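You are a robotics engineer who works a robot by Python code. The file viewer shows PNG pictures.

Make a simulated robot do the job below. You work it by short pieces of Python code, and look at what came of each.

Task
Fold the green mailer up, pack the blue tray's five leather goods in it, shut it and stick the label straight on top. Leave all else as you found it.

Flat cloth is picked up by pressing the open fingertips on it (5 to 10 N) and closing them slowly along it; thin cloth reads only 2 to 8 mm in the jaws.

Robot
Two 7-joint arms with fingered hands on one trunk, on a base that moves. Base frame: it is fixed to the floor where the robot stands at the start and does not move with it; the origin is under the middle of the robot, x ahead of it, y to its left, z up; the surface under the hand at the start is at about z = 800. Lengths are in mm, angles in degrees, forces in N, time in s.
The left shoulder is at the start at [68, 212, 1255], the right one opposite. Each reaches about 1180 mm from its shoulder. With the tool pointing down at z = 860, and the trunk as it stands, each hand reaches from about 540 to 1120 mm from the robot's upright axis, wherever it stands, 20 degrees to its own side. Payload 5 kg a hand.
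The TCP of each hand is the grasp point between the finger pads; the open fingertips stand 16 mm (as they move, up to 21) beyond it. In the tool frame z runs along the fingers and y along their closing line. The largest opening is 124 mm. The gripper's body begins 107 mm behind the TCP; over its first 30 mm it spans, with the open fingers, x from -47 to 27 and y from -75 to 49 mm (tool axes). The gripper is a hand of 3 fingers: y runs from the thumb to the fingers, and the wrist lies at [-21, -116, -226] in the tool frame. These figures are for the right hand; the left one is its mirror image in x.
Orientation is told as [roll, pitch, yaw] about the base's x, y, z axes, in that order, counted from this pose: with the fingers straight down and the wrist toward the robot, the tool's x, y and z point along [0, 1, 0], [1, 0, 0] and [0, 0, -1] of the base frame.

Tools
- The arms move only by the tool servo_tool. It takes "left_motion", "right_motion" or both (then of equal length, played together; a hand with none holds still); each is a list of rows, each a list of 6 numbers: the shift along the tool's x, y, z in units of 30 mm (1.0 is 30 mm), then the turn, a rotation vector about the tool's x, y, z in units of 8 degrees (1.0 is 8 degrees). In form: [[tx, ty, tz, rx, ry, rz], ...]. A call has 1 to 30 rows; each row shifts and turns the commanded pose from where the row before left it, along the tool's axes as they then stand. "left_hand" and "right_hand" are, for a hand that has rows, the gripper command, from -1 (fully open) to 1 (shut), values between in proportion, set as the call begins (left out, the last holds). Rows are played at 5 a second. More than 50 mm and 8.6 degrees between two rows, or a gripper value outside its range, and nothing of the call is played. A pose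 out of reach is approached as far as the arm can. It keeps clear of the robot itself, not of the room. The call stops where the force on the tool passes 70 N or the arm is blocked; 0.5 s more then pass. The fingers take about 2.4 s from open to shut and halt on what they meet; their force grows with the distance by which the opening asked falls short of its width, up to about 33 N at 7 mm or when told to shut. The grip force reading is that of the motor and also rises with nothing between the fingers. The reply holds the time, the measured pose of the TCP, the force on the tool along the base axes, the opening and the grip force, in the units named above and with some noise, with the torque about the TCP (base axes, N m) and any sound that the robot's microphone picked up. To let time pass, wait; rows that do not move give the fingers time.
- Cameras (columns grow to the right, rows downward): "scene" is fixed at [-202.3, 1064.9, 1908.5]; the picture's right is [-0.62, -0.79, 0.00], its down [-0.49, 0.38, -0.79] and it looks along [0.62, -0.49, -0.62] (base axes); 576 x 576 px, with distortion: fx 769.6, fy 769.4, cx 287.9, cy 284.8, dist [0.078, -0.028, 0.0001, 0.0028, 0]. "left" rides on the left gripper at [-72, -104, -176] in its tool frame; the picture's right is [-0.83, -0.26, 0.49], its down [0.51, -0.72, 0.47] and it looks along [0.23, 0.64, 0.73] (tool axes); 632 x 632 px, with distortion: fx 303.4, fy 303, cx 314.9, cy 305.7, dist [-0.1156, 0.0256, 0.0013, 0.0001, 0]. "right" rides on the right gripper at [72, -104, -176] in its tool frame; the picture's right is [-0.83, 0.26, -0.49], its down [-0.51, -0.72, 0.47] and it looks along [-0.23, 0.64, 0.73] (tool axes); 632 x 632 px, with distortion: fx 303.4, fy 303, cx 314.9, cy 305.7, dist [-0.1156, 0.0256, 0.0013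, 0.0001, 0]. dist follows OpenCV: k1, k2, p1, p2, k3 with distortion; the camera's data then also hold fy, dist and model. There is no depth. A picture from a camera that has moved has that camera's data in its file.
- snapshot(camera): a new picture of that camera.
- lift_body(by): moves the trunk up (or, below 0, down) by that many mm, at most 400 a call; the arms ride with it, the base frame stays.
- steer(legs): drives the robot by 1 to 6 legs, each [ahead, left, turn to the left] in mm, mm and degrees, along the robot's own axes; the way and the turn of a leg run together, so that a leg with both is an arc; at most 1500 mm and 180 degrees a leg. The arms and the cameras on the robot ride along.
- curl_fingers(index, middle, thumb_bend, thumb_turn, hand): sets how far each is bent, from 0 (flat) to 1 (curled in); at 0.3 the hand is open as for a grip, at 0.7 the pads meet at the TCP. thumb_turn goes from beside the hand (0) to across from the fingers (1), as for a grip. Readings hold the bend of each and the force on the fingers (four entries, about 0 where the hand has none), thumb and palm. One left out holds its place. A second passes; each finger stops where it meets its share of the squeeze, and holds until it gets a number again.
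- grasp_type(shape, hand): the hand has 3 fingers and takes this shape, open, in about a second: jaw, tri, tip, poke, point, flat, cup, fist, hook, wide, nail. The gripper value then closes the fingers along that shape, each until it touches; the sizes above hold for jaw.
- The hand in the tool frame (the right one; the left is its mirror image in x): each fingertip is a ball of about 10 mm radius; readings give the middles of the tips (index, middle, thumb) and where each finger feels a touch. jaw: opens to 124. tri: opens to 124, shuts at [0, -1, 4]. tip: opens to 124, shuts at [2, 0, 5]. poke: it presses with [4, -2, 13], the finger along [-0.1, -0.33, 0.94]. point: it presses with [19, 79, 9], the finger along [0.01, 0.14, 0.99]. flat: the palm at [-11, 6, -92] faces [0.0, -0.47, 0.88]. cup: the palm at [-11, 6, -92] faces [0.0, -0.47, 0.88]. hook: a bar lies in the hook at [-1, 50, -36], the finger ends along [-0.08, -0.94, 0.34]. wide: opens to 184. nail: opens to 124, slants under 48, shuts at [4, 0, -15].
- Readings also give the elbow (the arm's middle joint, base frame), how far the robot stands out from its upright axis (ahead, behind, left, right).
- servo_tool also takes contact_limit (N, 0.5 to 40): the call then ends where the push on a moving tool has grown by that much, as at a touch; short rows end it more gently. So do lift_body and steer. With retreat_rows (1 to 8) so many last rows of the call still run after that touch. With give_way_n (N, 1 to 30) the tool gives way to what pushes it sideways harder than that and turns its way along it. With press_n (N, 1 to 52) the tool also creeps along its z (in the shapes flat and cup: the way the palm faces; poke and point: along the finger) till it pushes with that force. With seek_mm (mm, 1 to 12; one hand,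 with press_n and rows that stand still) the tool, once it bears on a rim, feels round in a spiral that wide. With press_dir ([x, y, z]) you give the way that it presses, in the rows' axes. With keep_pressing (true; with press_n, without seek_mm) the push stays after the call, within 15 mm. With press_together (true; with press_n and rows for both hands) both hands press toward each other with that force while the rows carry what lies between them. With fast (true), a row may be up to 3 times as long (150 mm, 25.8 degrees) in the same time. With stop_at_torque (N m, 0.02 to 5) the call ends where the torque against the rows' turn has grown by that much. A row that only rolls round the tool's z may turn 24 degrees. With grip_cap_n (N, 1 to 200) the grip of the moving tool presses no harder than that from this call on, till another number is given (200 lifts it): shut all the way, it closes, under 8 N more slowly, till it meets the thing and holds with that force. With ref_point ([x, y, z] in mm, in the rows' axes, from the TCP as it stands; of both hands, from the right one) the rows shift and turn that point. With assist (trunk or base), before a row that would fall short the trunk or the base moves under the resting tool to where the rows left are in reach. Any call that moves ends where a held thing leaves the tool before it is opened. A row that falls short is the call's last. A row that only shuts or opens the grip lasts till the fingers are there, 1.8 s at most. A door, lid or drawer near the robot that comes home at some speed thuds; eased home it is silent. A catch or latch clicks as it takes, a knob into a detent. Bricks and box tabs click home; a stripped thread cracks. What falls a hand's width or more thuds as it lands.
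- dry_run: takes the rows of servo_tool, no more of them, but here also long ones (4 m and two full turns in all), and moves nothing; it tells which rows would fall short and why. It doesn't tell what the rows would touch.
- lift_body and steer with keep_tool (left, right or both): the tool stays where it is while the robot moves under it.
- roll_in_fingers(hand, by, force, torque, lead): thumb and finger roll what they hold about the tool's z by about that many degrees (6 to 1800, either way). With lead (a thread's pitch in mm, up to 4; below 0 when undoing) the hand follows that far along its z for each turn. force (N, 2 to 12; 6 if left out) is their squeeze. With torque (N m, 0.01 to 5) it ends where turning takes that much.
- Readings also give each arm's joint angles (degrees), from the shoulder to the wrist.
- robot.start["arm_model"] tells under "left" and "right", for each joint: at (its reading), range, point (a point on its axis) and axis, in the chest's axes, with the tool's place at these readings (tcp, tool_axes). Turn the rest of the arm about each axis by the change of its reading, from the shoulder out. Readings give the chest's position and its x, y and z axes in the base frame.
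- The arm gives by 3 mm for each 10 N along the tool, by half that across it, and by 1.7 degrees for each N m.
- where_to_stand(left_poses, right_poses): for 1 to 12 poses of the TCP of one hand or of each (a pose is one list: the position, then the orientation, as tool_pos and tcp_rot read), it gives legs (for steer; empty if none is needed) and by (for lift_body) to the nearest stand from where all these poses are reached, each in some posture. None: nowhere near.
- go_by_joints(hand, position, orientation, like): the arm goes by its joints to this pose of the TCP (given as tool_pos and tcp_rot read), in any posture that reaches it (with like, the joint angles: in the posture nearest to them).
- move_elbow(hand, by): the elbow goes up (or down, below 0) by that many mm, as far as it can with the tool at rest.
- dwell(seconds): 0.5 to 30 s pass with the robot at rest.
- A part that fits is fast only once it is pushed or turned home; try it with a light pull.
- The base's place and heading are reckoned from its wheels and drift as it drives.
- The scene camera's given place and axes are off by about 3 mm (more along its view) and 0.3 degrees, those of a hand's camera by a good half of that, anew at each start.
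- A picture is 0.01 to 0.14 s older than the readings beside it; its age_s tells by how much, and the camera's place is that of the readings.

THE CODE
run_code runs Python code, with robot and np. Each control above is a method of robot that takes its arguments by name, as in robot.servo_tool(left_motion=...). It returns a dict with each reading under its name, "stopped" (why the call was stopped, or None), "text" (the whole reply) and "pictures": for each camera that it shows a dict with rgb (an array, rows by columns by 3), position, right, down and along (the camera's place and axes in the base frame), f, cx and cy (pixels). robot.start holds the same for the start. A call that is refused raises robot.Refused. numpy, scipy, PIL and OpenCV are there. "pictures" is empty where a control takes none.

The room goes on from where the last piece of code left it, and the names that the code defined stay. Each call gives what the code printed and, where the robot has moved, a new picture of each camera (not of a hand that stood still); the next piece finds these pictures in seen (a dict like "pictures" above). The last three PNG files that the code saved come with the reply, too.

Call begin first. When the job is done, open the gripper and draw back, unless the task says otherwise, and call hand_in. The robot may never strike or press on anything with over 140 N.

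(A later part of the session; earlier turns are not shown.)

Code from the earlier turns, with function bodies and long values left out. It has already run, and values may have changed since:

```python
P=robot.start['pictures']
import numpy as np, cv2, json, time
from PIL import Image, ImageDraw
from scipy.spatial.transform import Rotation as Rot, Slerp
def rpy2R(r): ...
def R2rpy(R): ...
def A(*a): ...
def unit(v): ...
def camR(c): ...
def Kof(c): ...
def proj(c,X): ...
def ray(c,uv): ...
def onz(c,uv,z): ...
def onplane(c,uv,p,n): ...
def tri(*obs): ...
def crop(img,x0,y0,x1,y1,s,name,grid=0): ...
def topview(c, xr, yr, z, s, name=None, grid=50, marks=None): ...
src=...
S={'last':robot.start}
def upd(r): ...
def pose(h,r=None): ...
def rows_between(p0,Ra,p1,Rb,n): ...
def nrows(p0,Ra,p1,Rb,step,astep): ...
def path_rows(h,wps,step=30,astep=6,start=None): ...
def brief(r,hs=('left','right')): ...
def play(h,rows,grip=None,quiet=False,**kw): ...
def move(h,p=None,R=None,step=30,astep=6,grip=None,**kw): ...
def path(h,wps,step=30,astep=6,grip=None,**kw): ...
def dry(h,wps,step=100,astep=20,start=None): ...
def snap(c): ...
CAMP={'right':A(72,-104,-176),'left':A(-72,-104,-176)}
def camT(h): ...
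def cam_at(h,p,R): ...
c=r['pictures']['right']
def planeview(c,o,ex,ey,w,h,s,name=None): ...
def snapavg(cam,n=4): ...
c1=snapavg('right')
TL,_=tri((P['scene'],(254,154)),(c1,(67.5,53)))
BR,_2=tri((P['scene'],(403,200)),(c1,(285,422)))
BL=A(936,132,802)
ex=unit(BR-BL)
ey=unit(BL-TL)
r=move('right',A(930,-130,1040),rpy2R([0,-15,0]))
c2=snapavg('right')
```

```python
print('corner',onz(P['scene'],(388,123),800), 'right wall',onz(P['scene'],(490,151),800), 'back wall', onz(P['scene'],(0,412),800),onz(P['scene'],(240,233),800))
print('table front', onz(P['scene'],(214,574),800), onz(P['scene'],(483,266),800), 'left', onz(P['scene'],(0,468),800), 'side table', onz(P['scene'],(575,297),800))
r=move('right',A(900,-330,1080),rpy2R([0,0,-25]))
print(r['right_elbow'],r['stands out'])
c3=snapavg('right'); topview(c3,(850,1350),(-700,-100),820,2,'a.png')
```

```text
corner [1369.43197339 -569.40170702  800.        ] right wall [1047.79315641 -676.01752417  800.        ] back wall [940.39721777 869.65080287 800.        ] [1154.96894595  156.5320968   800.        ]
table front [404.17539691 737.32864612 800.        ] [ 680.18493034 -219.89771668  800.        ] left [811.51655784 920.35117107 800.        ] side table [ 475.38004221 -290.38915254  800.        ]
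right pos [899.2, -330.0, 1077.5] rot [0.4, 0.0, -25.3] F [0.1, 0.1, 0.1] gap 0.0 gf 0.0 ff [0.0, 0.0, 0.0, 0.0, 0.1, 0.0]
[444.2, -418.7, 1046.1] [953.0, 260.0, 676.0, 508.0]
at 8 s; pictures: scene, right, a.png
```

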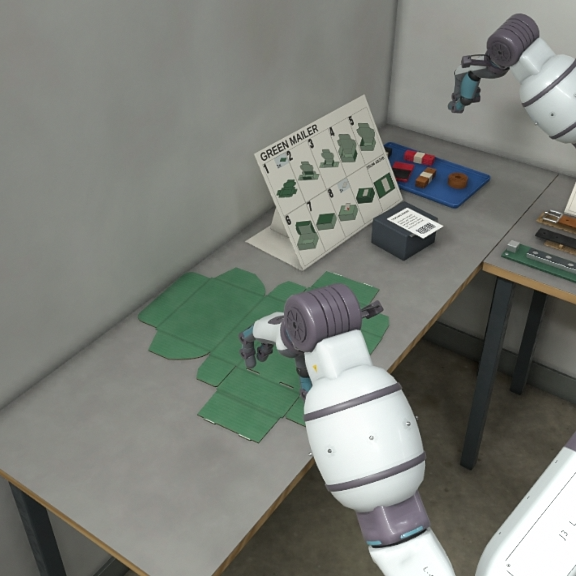

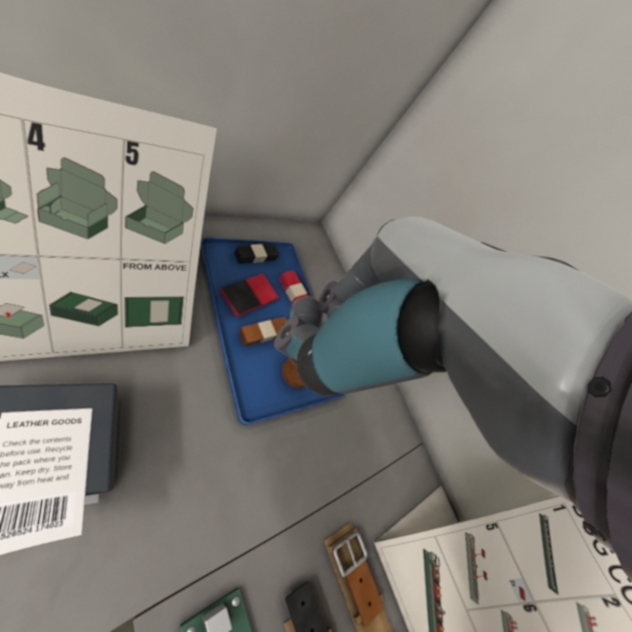

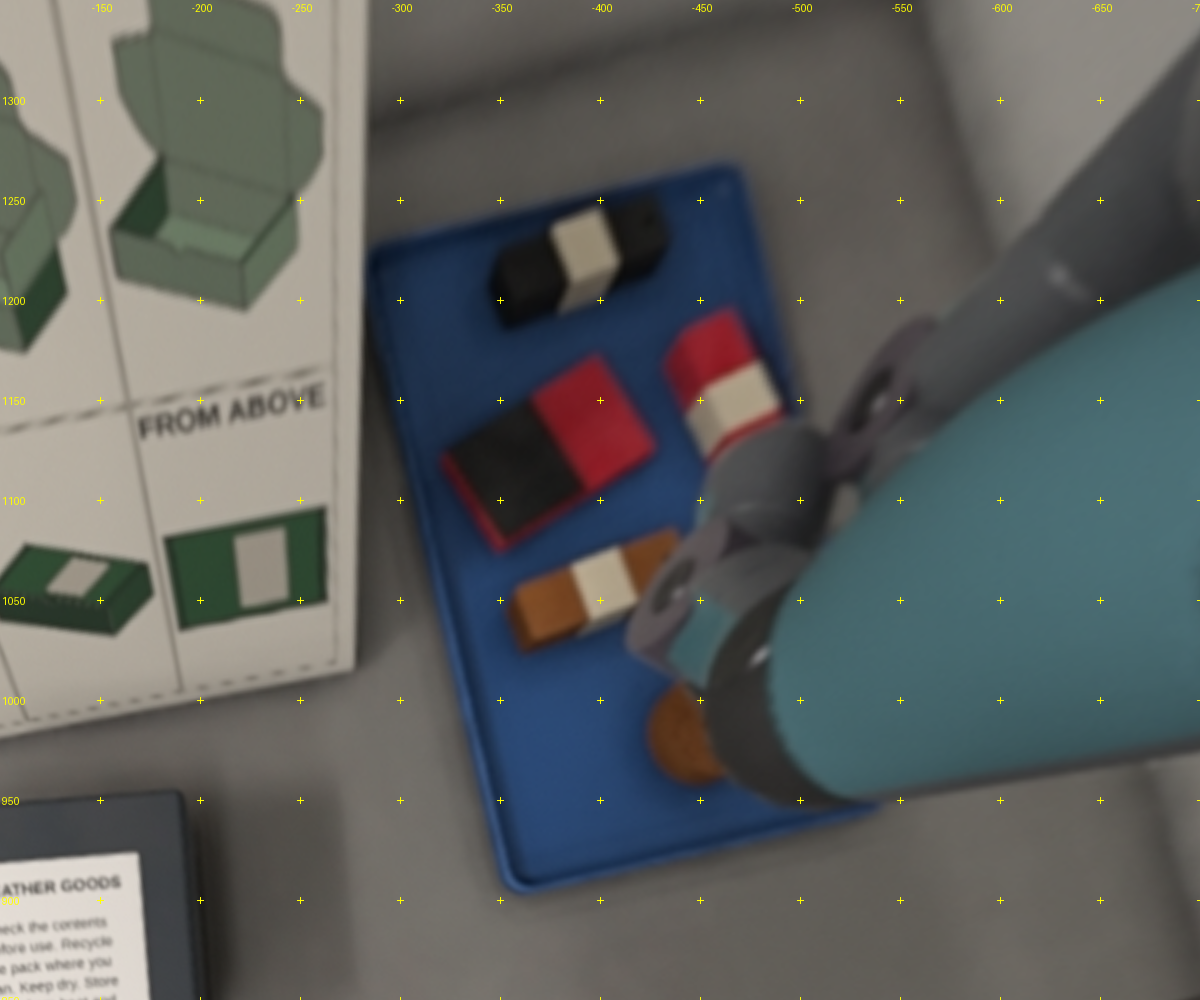

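```python
r=move('right',A(640,-260,1060),rpy2R([0,0,0]))
r=move('left',A(600,330,1060),rpy2R([0,0,0]))
r=upd(robot.steer(legs=[[0,0,21]])); print(r['text'])
```

```text
right pos [638.5, -260.0, 1061.9] rot [-0.3, 0.2, 0.0] F [0.7, -0.6, 0.4] gap 0.0 gf 0.1 ff [0.0, 0.0, 0.0, 0.0, 0.1, 0.0]
left pos [598.8, 329.9, 1059.5] rot [0.2, 0.1, 0.1] F [0.1, 0.3, 0.2] gap 123.9 gf 0.0 ff [0.0, 0.0, 0.1, 0.0, 0.1, 0.0]
time_s: 14.3
left_tool_pos: [441.3, 521.2, 1060.2]
left_tcp_rot: [0.0, 0.1, 20.9]
left_ft_force: [0.3, -1.0, -0.1]
left_moment: [0.02, 0.0, -0.02]
left_finger_gap: 123.9
left_finger_force: 0.1
left_shape: jaw
left_bend: [0.3, 0.3, 0.3, 0.97]
left_finger forces: [0.0, 0.0, 0.1, 0.0, 0.0, 0.0]
left_fingertips: [[-8.9, 71.3, 4.0], [16.5, 70.9, 5.2], [0.3, -71.4, 1.1]]
left_joint angles: [53.1, 54.4, -7.6, 132.3, 51.7, -100.6, 37.9]
left_elbow: [0.8, 640.5, 1020.1]
right_tool_pos: [690.4, -14.9, 1061.8]
right_tcp_rot: [-0.1, 0.4, 20.8]
right_ft_force: [-0.2, 0.3, 0.1]
right_moment: [0.05, 0.03, 0.0]
right_finger_gap: 0.0
right_finger_force: 0.0
right_shape: fist
right_bend: [0.99, 1.0, 0.85, 0.83]
right_finger forces: [0.0, 0.0, 0.1, 0.0, 0.0, 0.1]
right_fingertips: [[8.0, -6.1, -69.1], [-14.0, -8.6, -69.5], [26.8, 19.4, -23.1]]
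right_joint angles: [66.1, 49.0, -23.2, 128.9, 47.3, -103.2, 43.8]
right_elbow: [486.4, -415.4, 1030.1]
trunk travel left (down, up): [-448.0, 115.0]
robot x, y, heading: [0.2, -1.2, 21.1]
stands out: [695.0, 260.0, 695.0, 660.0]
chest position: [47.2, 16.6, 1263.5]
chest axes: [[0.8403, 0.322, -0.4361], [-0.3576, 0.9339, 0.0007], [0.4075, 0.1554, 0.8999]]
at 14 s; pictures: scene, right, left
```

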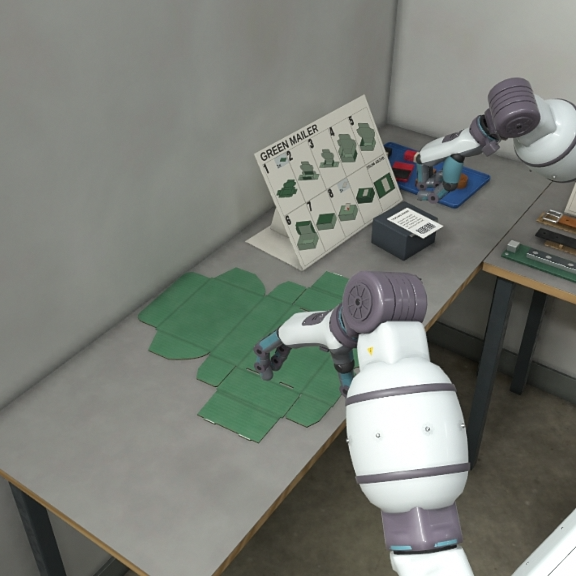

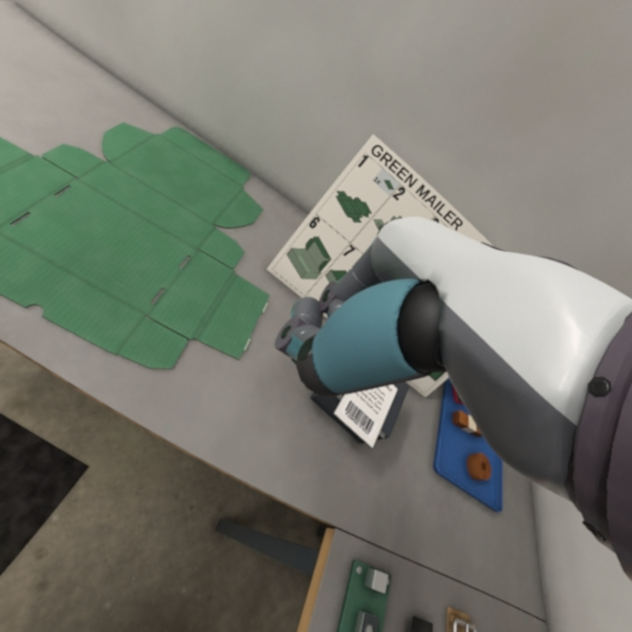

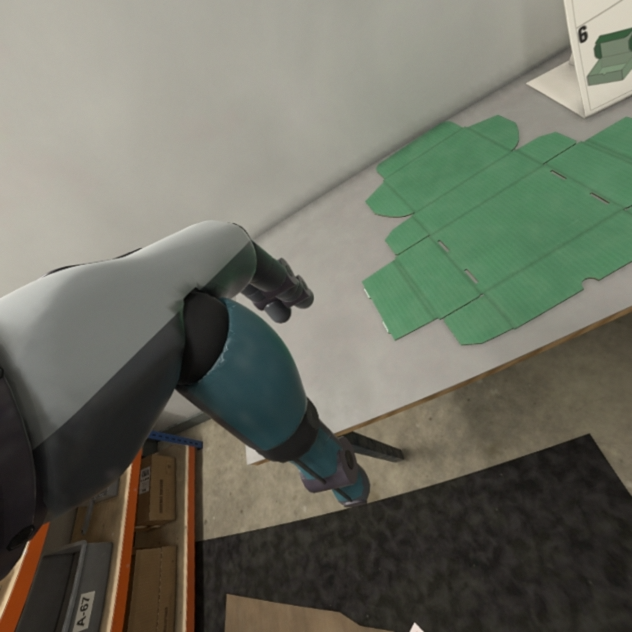

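```python
src = r'''
BX={'o':A(742,312,800),'yaw':21.5}
def RB(): return Rot.from_euler('z',BX['yaw'],degrees=True).as_matrix()
def W(*p): p=A(*p); return BX['o']+p@RB().T
def toB(p): return (np.array(p,float)-BX['o'])@RB()
def WR(r): return RB()@rpy2R(r)
def toBR(R): return R2rpy(RB().T@R)
def bview(c,ur,vr,w,s,name=None,grid=50,marks=None):
    us=ur[1]-np.arange(int((ur[1]-ur[0])*s))/s; vs=vr[1]-np.arange(int((vr[1]-vr[0])*s))/s
    U,V=np.meshgrid(us,vs,indexing='ij'); uv=proj(c,BX['o']+np.stack([U,V,np.full_like(U,w)],-1)@RB().T).astype(np.float32)
    out=cv2.remap(c['rgb'],uv[...,0],uv[...,1],cv2.INTER_CUBIC)
    if name:
        im=Image.fromarray(out); d=ImageDraw.Draw(im)
        if grid:
            gx=np.arange(np.ceil(ur[0]/grid)*grid,ur[1],grid); gy=np.arange(np.ceil(vr[0]/grid)*grid,vr[1],grid)
            for x in gx:
                d.text((2,(ur[1]-x)*s-5),str(int(x)),fill=(255,255,0))
                for y in gy:
                    u,v=(vr[1]-y)*s,(ur[1]-x)*s; d.line([(u-3,v),(u+3,v)],fill=(255,255,0)); d.line([(u,v-3),(u,v+3)],fill=(255,255,0))
            for y in gy: d.text(((vr[1]-y)*s-8,2),str(int(y)),fill=(255,255,0))
        for m in (marks or []):
            d.line([((vr[1]-p[1])*s,(ur[1]-p[0])*s) for p in m],fill=(255,0,0))
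        im.save(name)
    return out
def tips(h,r=None):
    r=r or S['last']; p,R=pose(h,r); return p+np.array(r[h+'_fingertips'])@R.T
def bb(hs=('left','right'),r=None):
    r=r or S['last']
    if isinstance(hs,str): hs=(hs,)
    for h in hs:
        p,R=pose(h,r); print(h,'B',toB(p).round(1),toBR(R).round(1),'F',(A(r[h+'_ft_force'])@RB()).round(1),'tips',toB(tips(h,r)).round(1).tolist(),'gap',r[h+'_finger_gap'],'ff',r[h+'_finger forces'])
    if r['stopped']: print('  STOPPED:',r['stopped'])
    for l in r['text'].split('\n'):
        if any(w in l.lower() for w in ('sound','short','click','thud','heard','microphone')) and (not r['stopped'] or r['stopped'] not in l): print('  NOTE:',l)
def mv(h,p=None,rp=None,**kw):
    R=None if rp is None else (RB()@rp if np.shape(rp)==(3,3) else WR(rp))
    r=move(h,None if p is None else W(p),R,quiet=True,**kw); bb(h); return r
def shape(h,s):
    r=upd(robot.grasp_type(shape=s,hand=h)); return r
def grip(h,g,n=3,**kw):
    r=play(h,[[0]*6]*n,grip=g,quiet=True,**kw); return r
'''
open('h3.py','w').write(src); exec(src)
shape('right','nail'); print(S['last']['right_fingertips'],S['last']['right_bend'])
mv('right',(-60,-130,120),[0,0,0])
shape('left','fist')
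mv('left',(-40,170,110),[0,0,0])
for g in (-0.5,0,0.3,0.5,0.7,1):
    r=grip('right',g,6); print(g,r['right_finger_gap'],r['right_fingertips'],r['right_bend'])
r=grip('right',0.5,6)
cl=snapavg('left'); cr=snapavg('right')
bview(cl,(-200,400),(-300,300),2,2,'a.png'); bview(cr,(-200,400),(-300,300),2,2,'b.png')
```

```text
[[2.5, 64.5, 5.2], [-13.0, -3.5, -56.5], [2.5, -69.0, 2.6]] [0.34, 0.93, 0.33, 0.98]
right B [ -59.4 -131.6  121.5] [-0.2 -0.1 -0.1] F [-0.5 -0.4 -0.2] tips [[10.9, -131.4, 118.7], [-63.0, -144.4, 178.0], [-132.4, -131.9, 118.4]] gap 114.2 ff [0.0, 0.0, 0.0, 0.0, 0.0, 0.0]
left B [-39.7 170.3 109.7] [-0.1  0.   0. ] F [-0.5  0.6  0.3] tips [[-45.9, 162.8, 179.6], [-48.0, 184.9, 178.4], [-19.4, 143.4, 132.9]] gap 0.0 ff [0.1, 0.0, 0.1, 0.0, 0.0, 0.1]
-0.5 93.1 [[-0.3, 56.4, 5.7], [-13.5, -3.8, -56.5], [-0.1, -57.3, 2.4]] [0.39, 0.93, 0.41, 0.99]
0 62.2 [[1.0, 40.0, -2.6], [-13.5, -3.8, -56.5], [0.3, -41.8, -4.3]] [0.53, 0.93, 0.45, 1.0]
0.3 42.8 [[3.6, 31.9, -14.1], [-13.6, -3.7, -57.5], [3.1, -33.5, -16.8]] [0.66, 0.93, 0.47, 1.0]
0.5 31.7 [[3.9, 25.1, -15.3], [-13.6, -3.7, -57.5], [2.9, -26.8, -17.4]] [0.71, 0.93, 0.5, 1.0]
0.7 18.3 [[4.6, 18.7, -14.0], [-13.6, -3.7, -57.5], [3.0, -20.2, -16.4]] [0.72, 0.93, 0.5, 1.0]
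1 0.4 [[7.1, 5.2, -14.8], [-13.7, -4.7, -68.7], [1.9, -7.7, -17.3]] [0.76, 1.0, 0.55, 1.0]
at 38 s; pictures: scene, right, left, a.png, b.png
```

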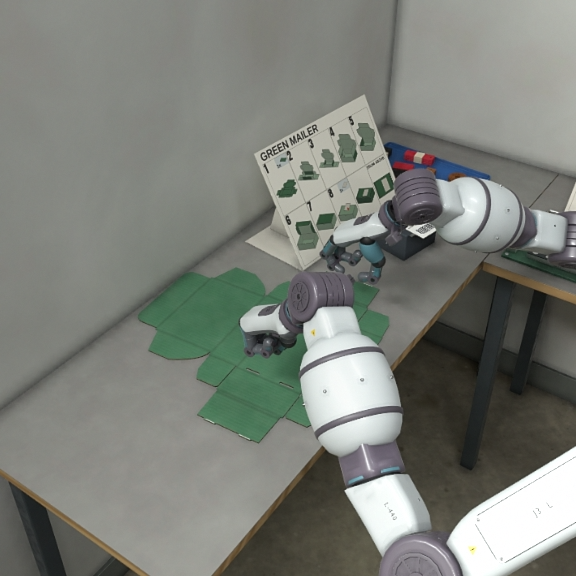

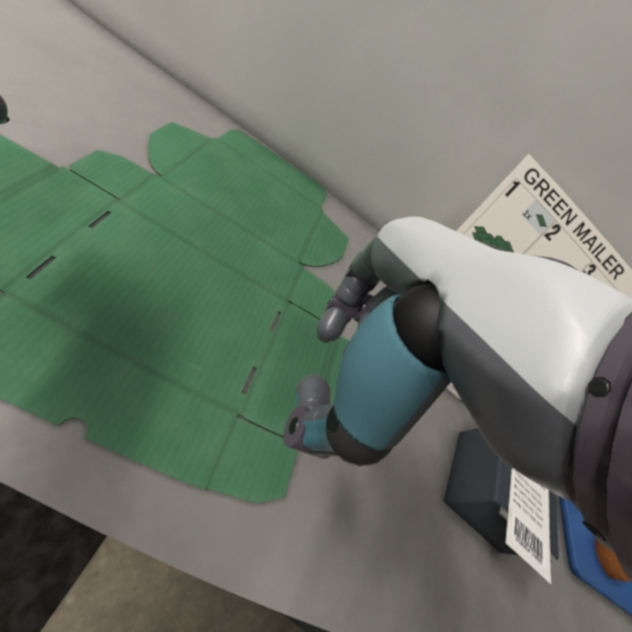

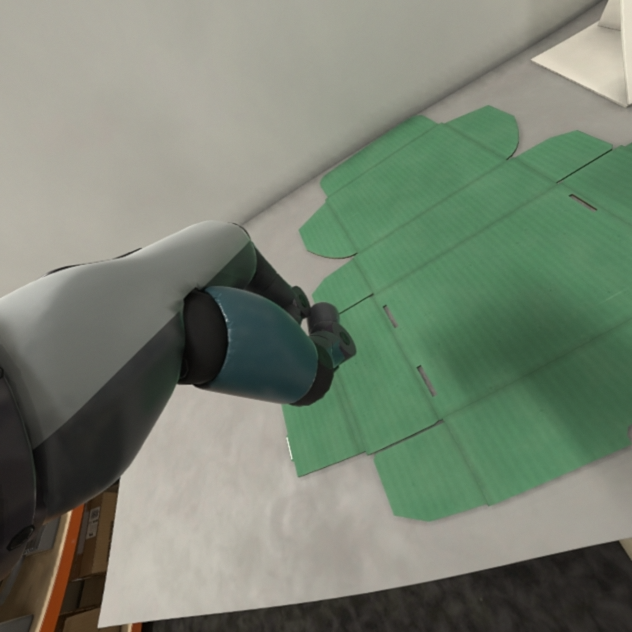

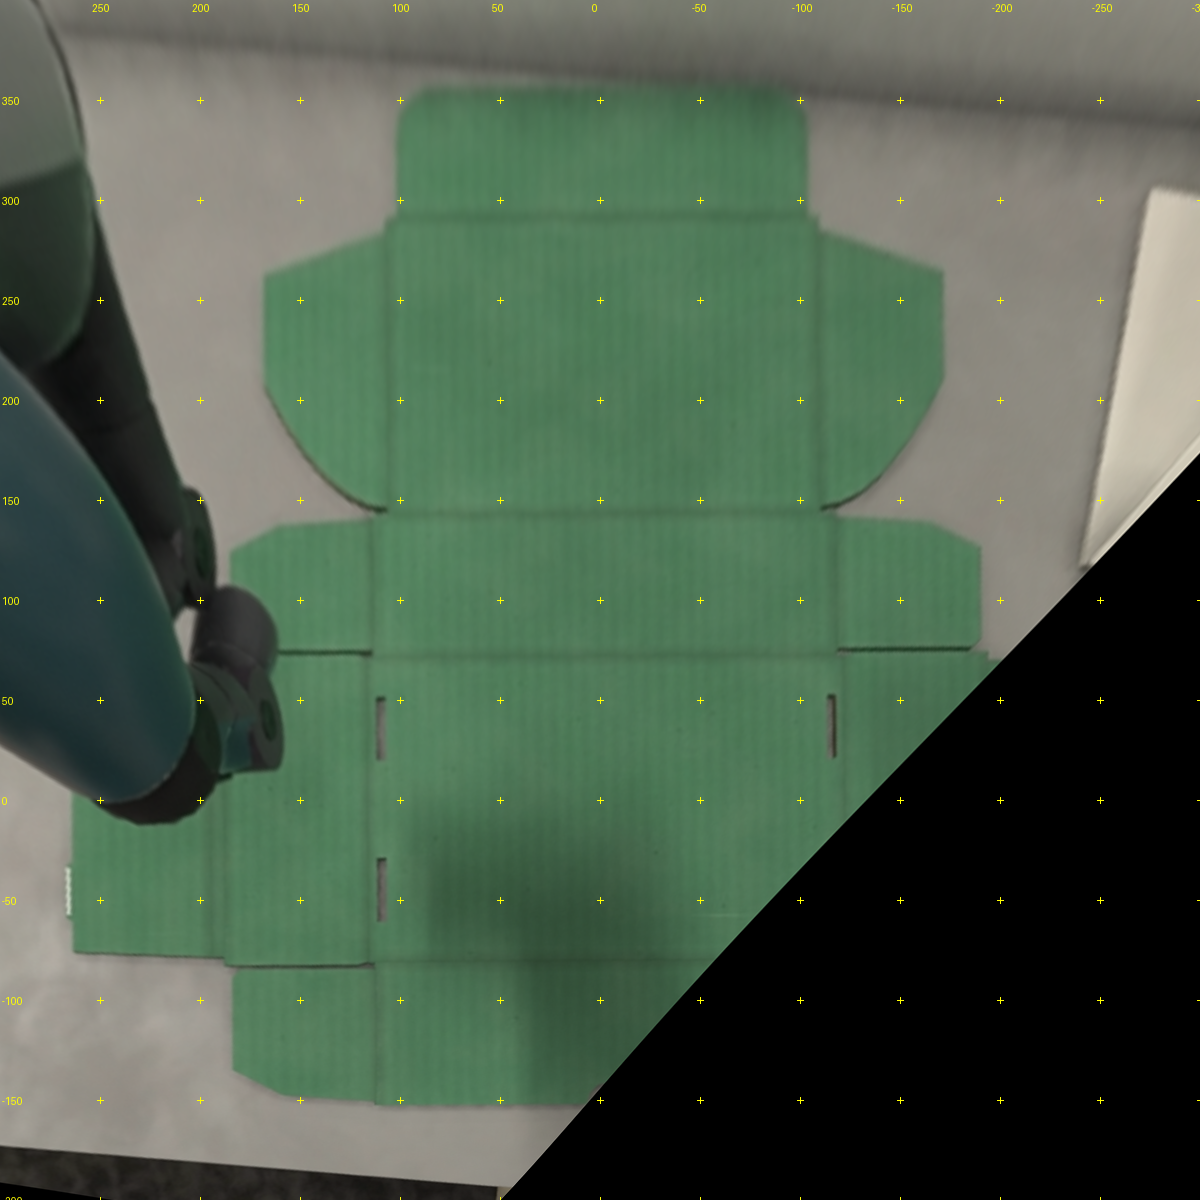

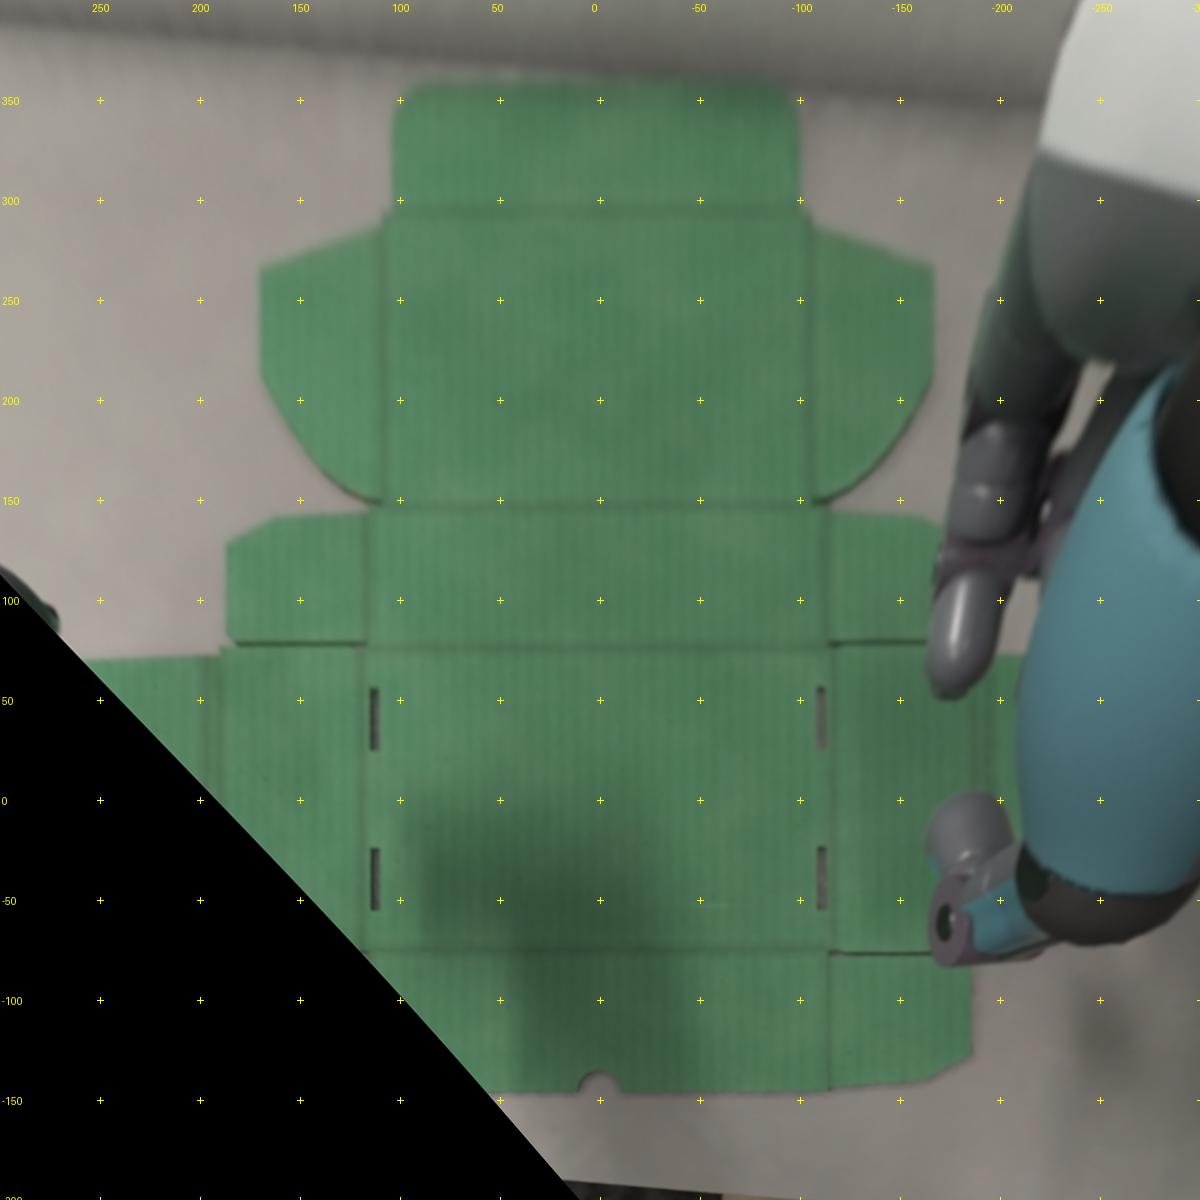

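```python
crop(cr,260,250,400,470,5,'a.png')
mv('right',(-110,-110,60),[0,0,0])
print(dry('left',[(W(-150,60,110),WR([0,-35,-50]))])['text'])
for rp,p in (([0,-35,-50],(-150,60,110)),([0,-45,-45],(-130,60,90))):
    c=cam_at('left',W(p),WR(rp)); print(toB(c['position']).round(),proj(c,tips('right')).round(), toB(W(p)+WR(rp)@A(21,-116,-226)).round())
```

```text
right B [-110.  -111.2   60.8] [ 0.3  0.2 -0.2] F [0.8 0.  0.1] tips [[-85.4, -107.5, 75.7], [-114.6, -124.3, 117.0], [-135.8, -108.1, 78.5]] gap 30.7 ff [0.0, 0.0, 0.0, 0.0, 0.1, 0.0]
4 rows: every row is in reach
left fingertips at the last pose, as now bent (base frame): [[538.0, 327.0, 963.0], [547.0, 348.0, 961.0], [572.0, 288.0, 940.0]]
every row is in reach
left fingertips at the last pose, as now bent (base frame): [[538.0, 327.0, 963.0], [547.0, 348.0, 961.0], [572.0, 288.0, 940.0]]
[-325.  156.  195.] [[379. 296.]
 [387. 253.]
 [413. 284.]] [-278.  246.  229.]
[-321.  149.  141.] [[407. 293.]
 [415. 246.]
 [442. 277.]] [-286.  246.  168.]
at 40 s; pictures: scene, right, a.png
```

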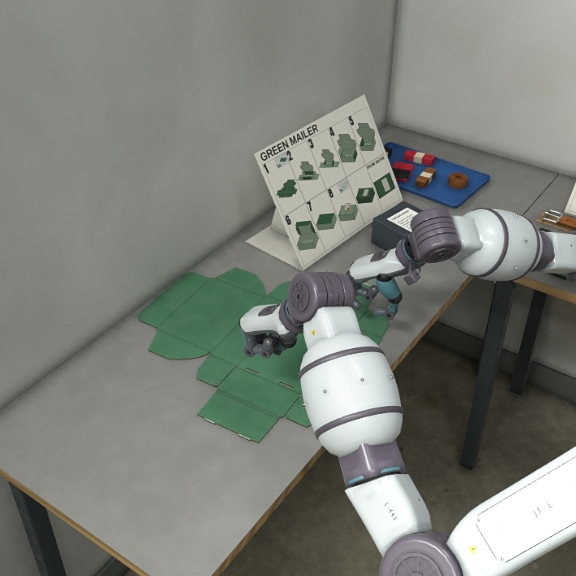

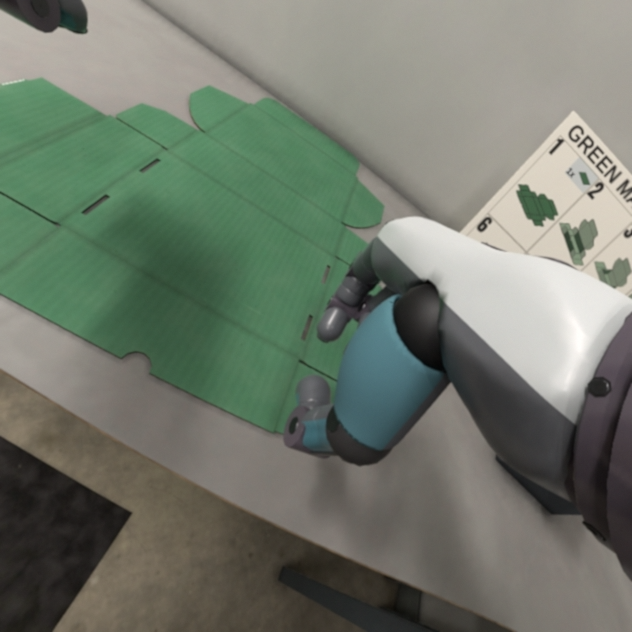

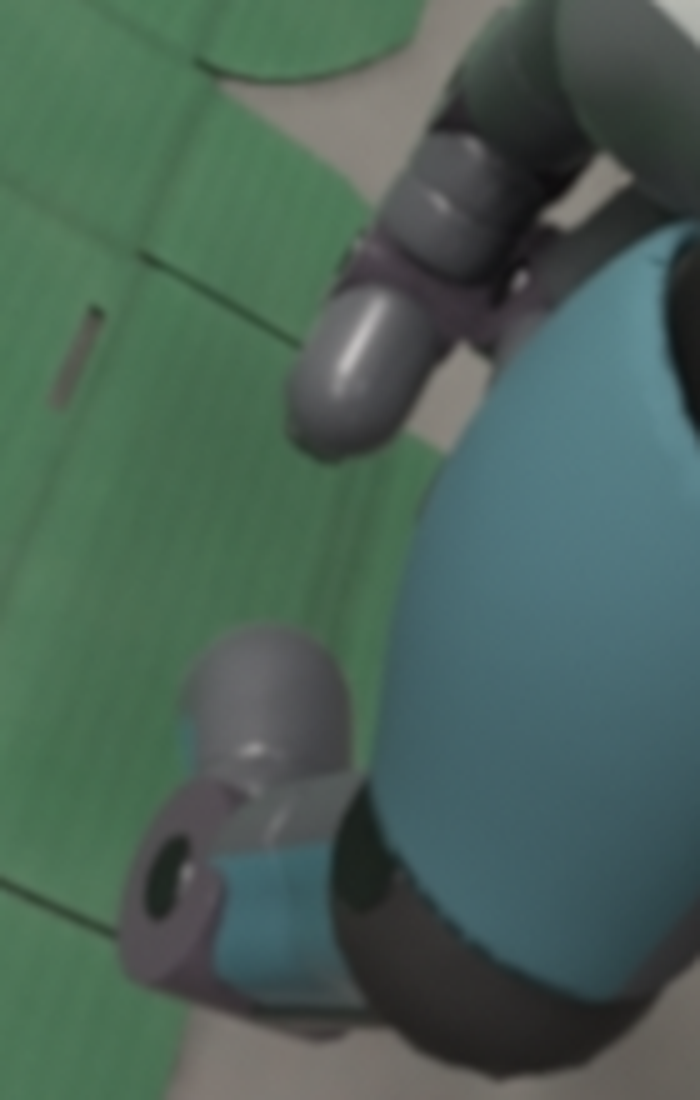

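```python
mv('left',(-130,120,100),[0,-35,-60])
mv('left',(-130,50,70),[0,-45,-60])
print(S['last']['left_elbow'],S['last']['left_joint angles'])
cl=snapavg('left',6); print(proj(cl,tips('right')).round())
crop(cl,280,120,560,400,4,'a.png')
```

```text
left B [-127.2  120.   100. ] [ -0.1 -35.  -59.8] F [ 0.1 -0.2  1.3] tips [[-156.4, 155.2, 153.7], [-137.8, 167.2, 151.5], [-148.7, 103.6, 130.7]] gap 0.0 ff [0.0, 0.1, 0.1, 0.0, 0.1, 0.0]
left B [-132.1   49.1   69.3] [  0.  -44.8 -60.2] F [0.3 0.5 0.3] tips [[-165.3, 91.9, 114.5], [-146.5, 103.5, 112.2], [-156.4, 37.4, 100.1]] gap 0.0 ff [0.0, 0.0, 0.1, 0.0, 0.0, 0.1]
[-7.7, 535.4, 896.3] [38.6, 39.6, -25.4, 109.0, 98.8, -33.3, -56.4]
[[359. 297.]
 [365. 252.]
 [392. 278.]]
at 44 s; pictures: scene, left, a.png
```

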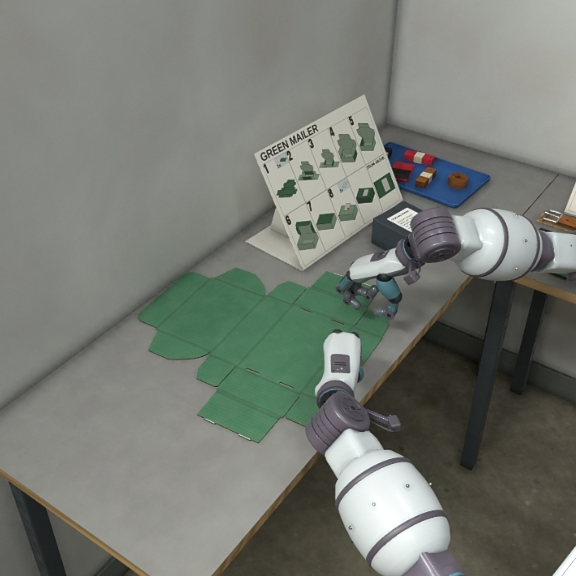

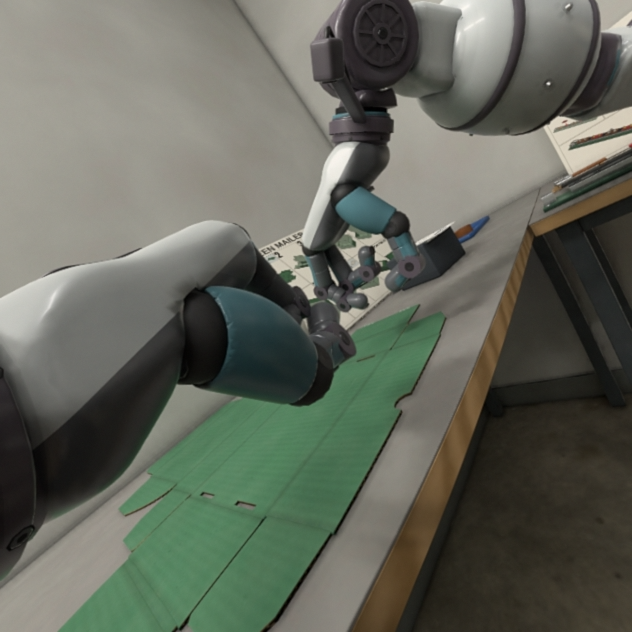

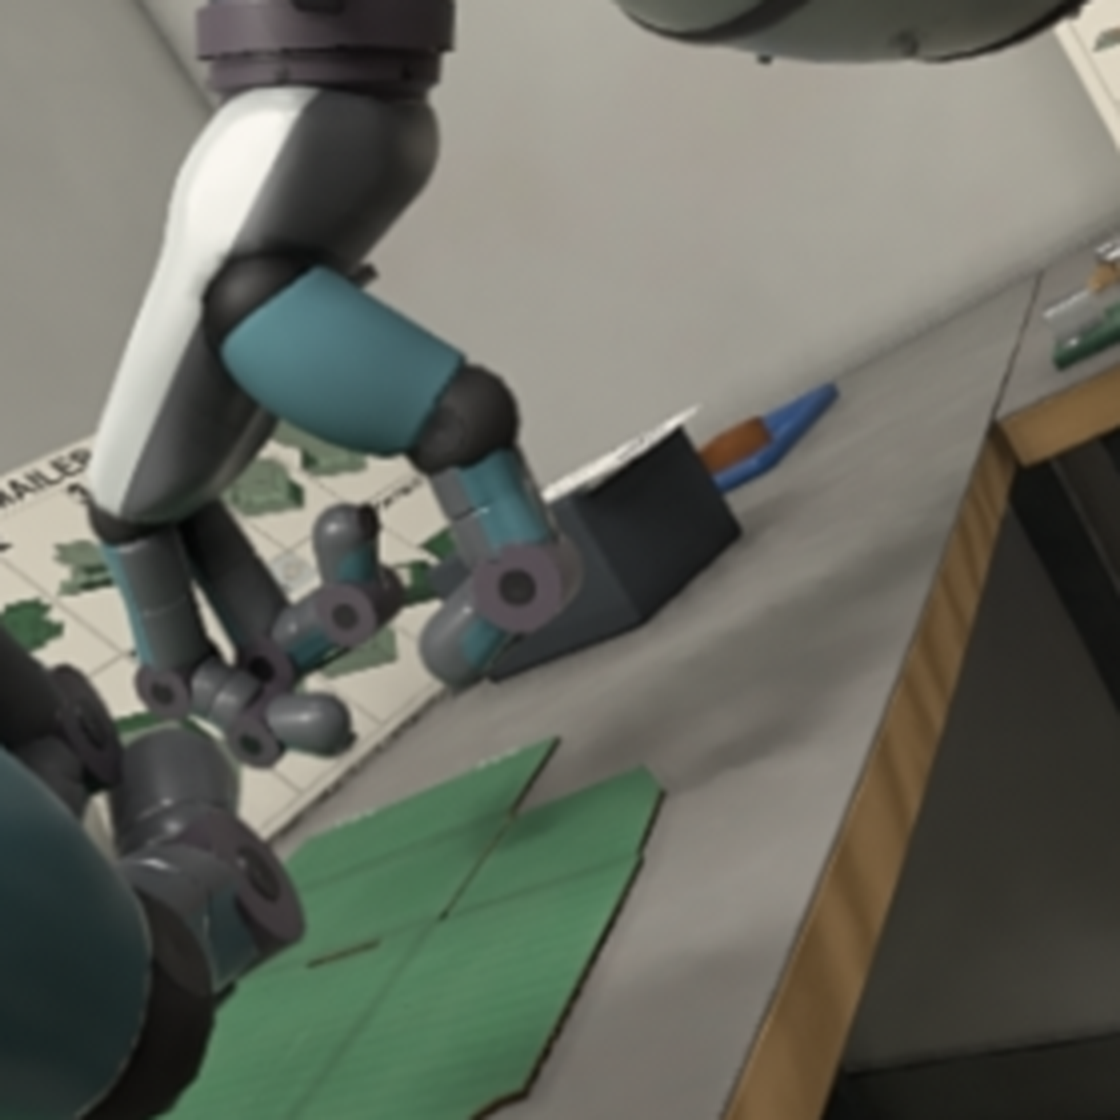

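```python
crop(cl,40,440,380,632,3.5,'a.png')
crop(cl,320,280,470,440,7,'b.png',grid=10)
cs=snapavg('scene',8); crop(cs,130,250,400,450,4.5,'c.png',grid=20)
```

```text
at 44 s; pictures: a.png, b.png, c.png
```

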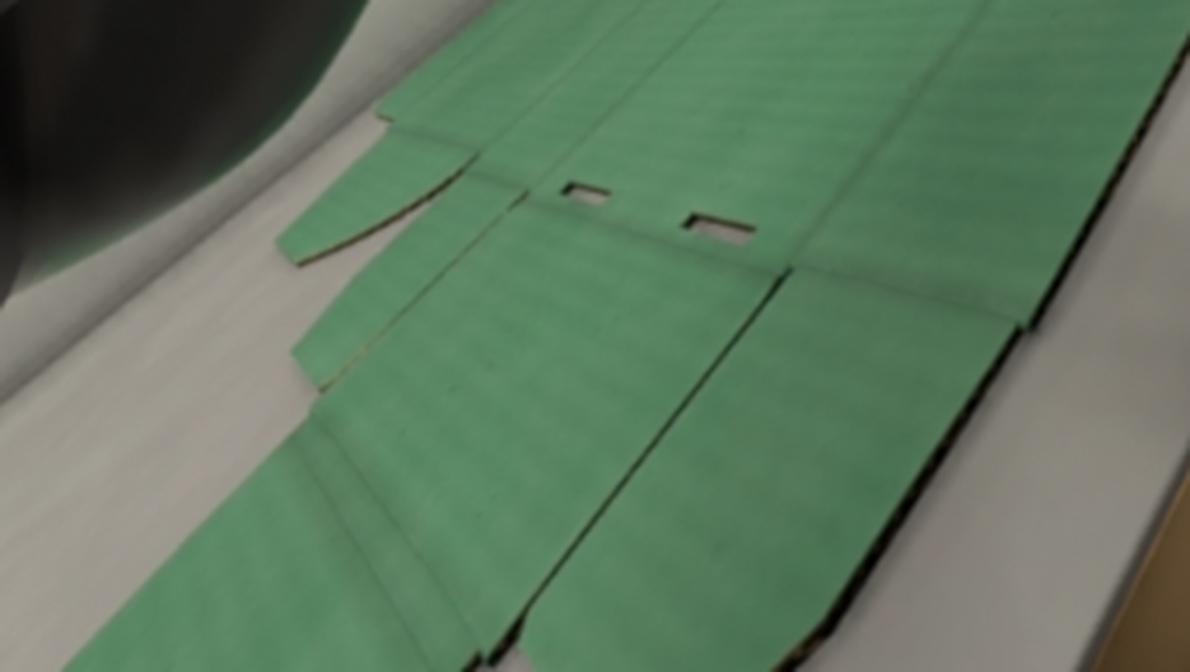

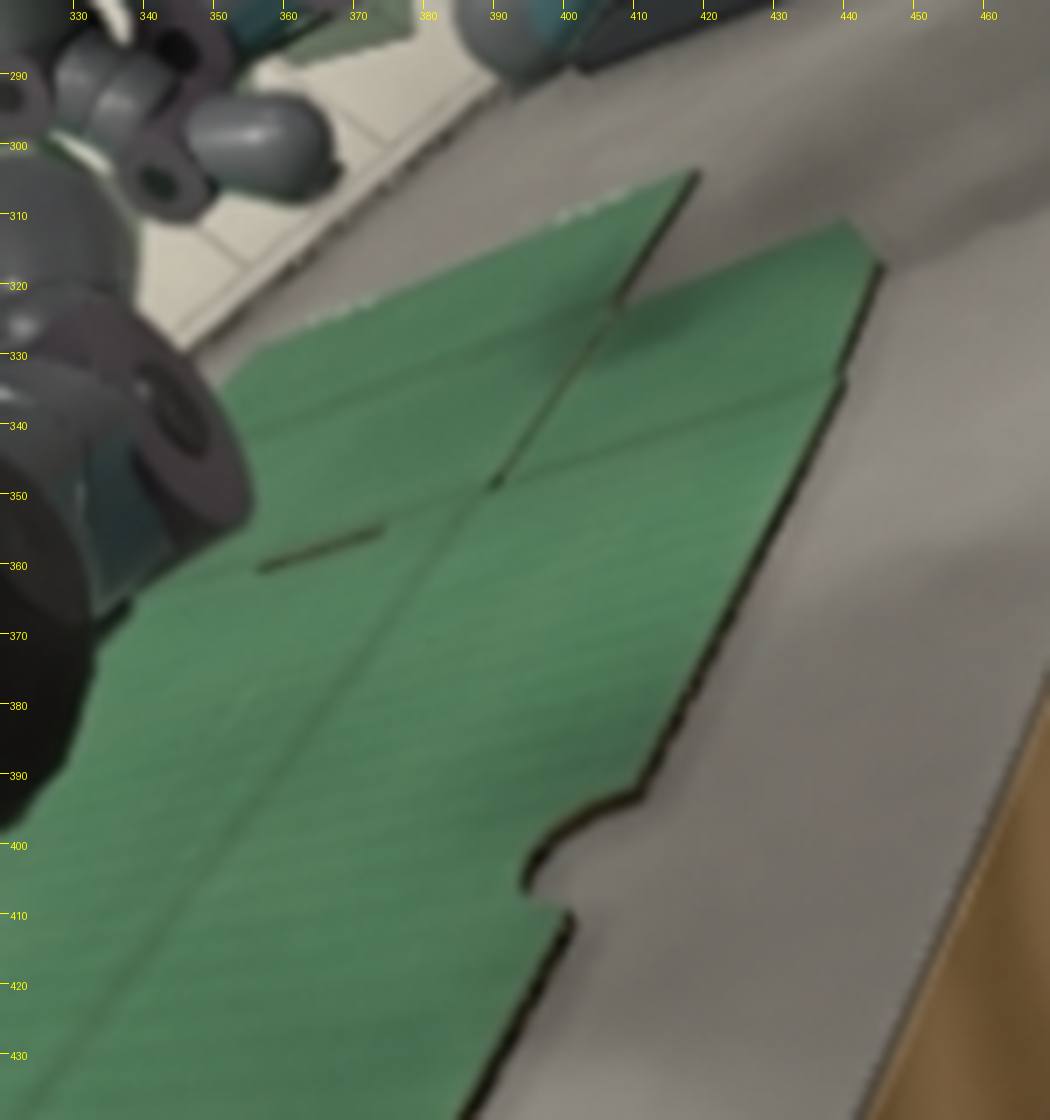

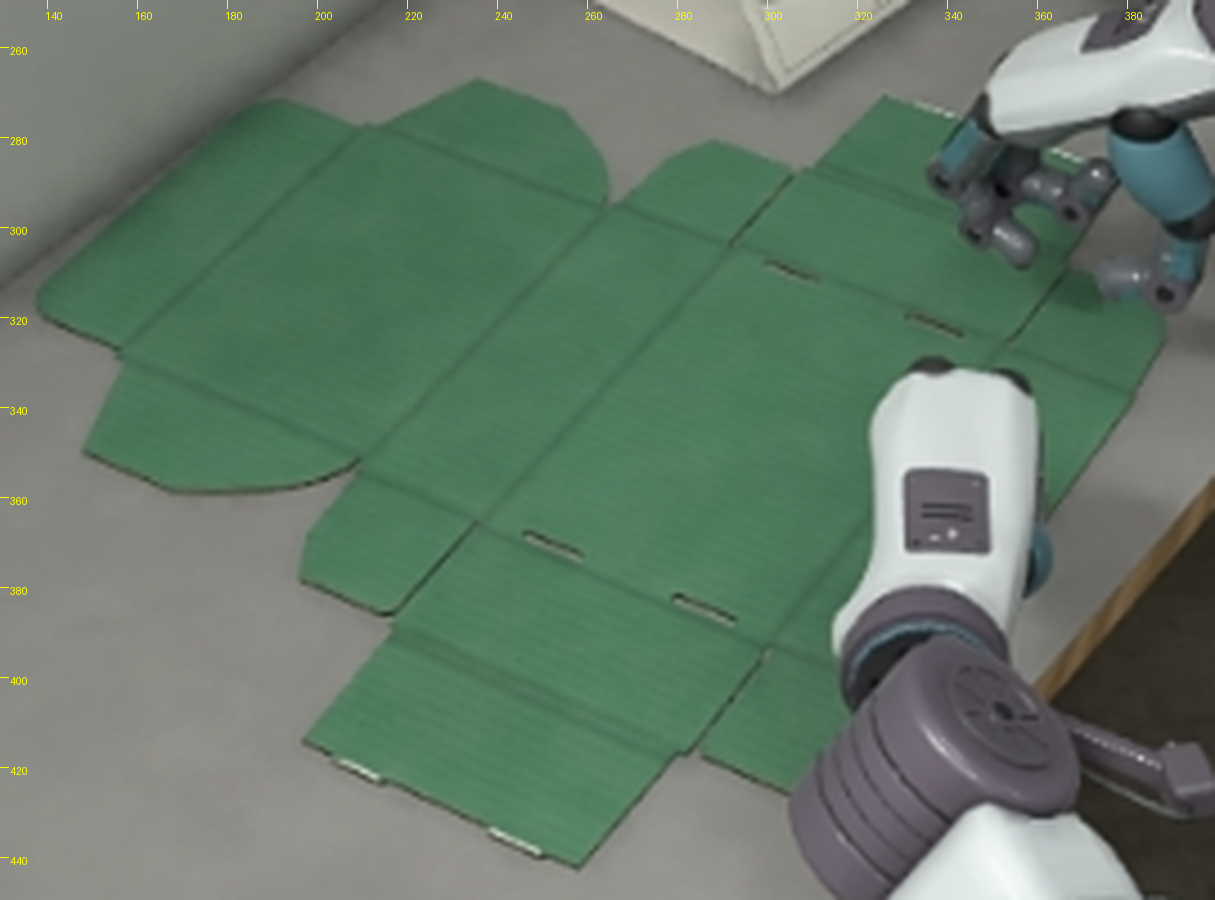

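```python
mv('right',(-130,-150,110),[0,0,0])
mv('left',(-100,90,90),[0,-50,-70])
outs=[]
def handview(c,h,x0=8,s=2.0):
    p,R=pose(h)
    o=p+R@A(x0,160,-220)
    im=planeview(c,o,-R[:,1],R[:,2],280,260,s); im=Image.fromarray(im); d=ImageDraw.Draw(im)
    for y in range(-100,161,20):
        for z in range(-200,41,20):
            u,v=(160-y)*s,(z+220)*s; d.point([(u,v),(u+1,v),(u,v+1),(u+1,v+1)],fill=(255,255,0) if (y,z)!=(0,0) else (255,0,0))
    for y in range(-100,161,40): d.text(((160-y)*s-6,0),str(y),fill=(255,255,0))
    for z in range(-200,41,40): d.text((0,(z+220)*s-5),str(z),fill=(255,255,0))
    return np.array(im)
for sh,g in (('point',None),('poke',None),('flat',None),('jaw',-1),('jaw',0.9),('nail',0.4)):
    r=shape('right',sh)
    if g is not None: r=grip('right',g,10)
    print(sh,g,r['right_fingertips'],r['right_bend'])
    c=snapavg('left',3); outs.append(handview(c,'right'))
Image.fromarray(np.vstack([np.hstack(outs[:3]),np.hstack(outs[3:])])).save('a.png')
```

```text
right B [-132.2 -149.6  111. ] [-0.3 -0.  -0.2] F [-0.2 -0.1  0.7] tips [[-107.6, -145.7, 126.0], [-137.0, -162.0, 167.4], [-158.1, -146.3, 128.6]] gap 30.7 ff [0.0, 0.1, 0.1, 0.0, 0.0, 0.0]
left B [-99.2  89.2  89.4] [  0.2 -50.2 -70.2] F [-0.7 -0.5 -0.2] tips [[-126.1, 140.8, 129.4], [-105.5, 148.7, 127.0], [-126.2, 84.5, 119.8]] gap 0.0 ff [0.0, 0.0, 0.0, 0.0, 0.1, 0.0]
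point None [[18.6, 79.2, -0.7], [-13.8, -9.3, -63.3], [24.3, 40.3, -31.9]] [0.27, 0.97, 0.99, 0.66]
poke None [[4.1, 8.2, 6.1], [-13.2, -4.2, -50.3], [15.0, -0.3, -43.9]] [0.66, 0.9, 1.0, 0.92]
flat None [[14.8, 115.5, -26.7], [-14.6, 128.4, -20.1], [53.9, 66.7, -57.5]] [0.01, 0.02, 0.76, 0.25]
jaw -1 [[7.5, 70.3, 4.1], [-14.9, 71.8, 4.4], [0.6, -72.7, 1.7]] [0.31, 0.3, 0.3, 0.97]
jaw 0.9 [[8.6, 12.6, 5.9], [-16.1, 13.5, 5.6], [0.0, -13.8, 3.5]] [0.68, 0.68, 0.68, 1.0]
nail 0.4 [[4.0, 28.3, -14.3], [-12.4, -3.3, -57.0], [2.7, -30.7, -15.9]] [0.69, 0.93, 0.5, 1.0]
at 63 s; pictures: scene, right, left, a.png
```

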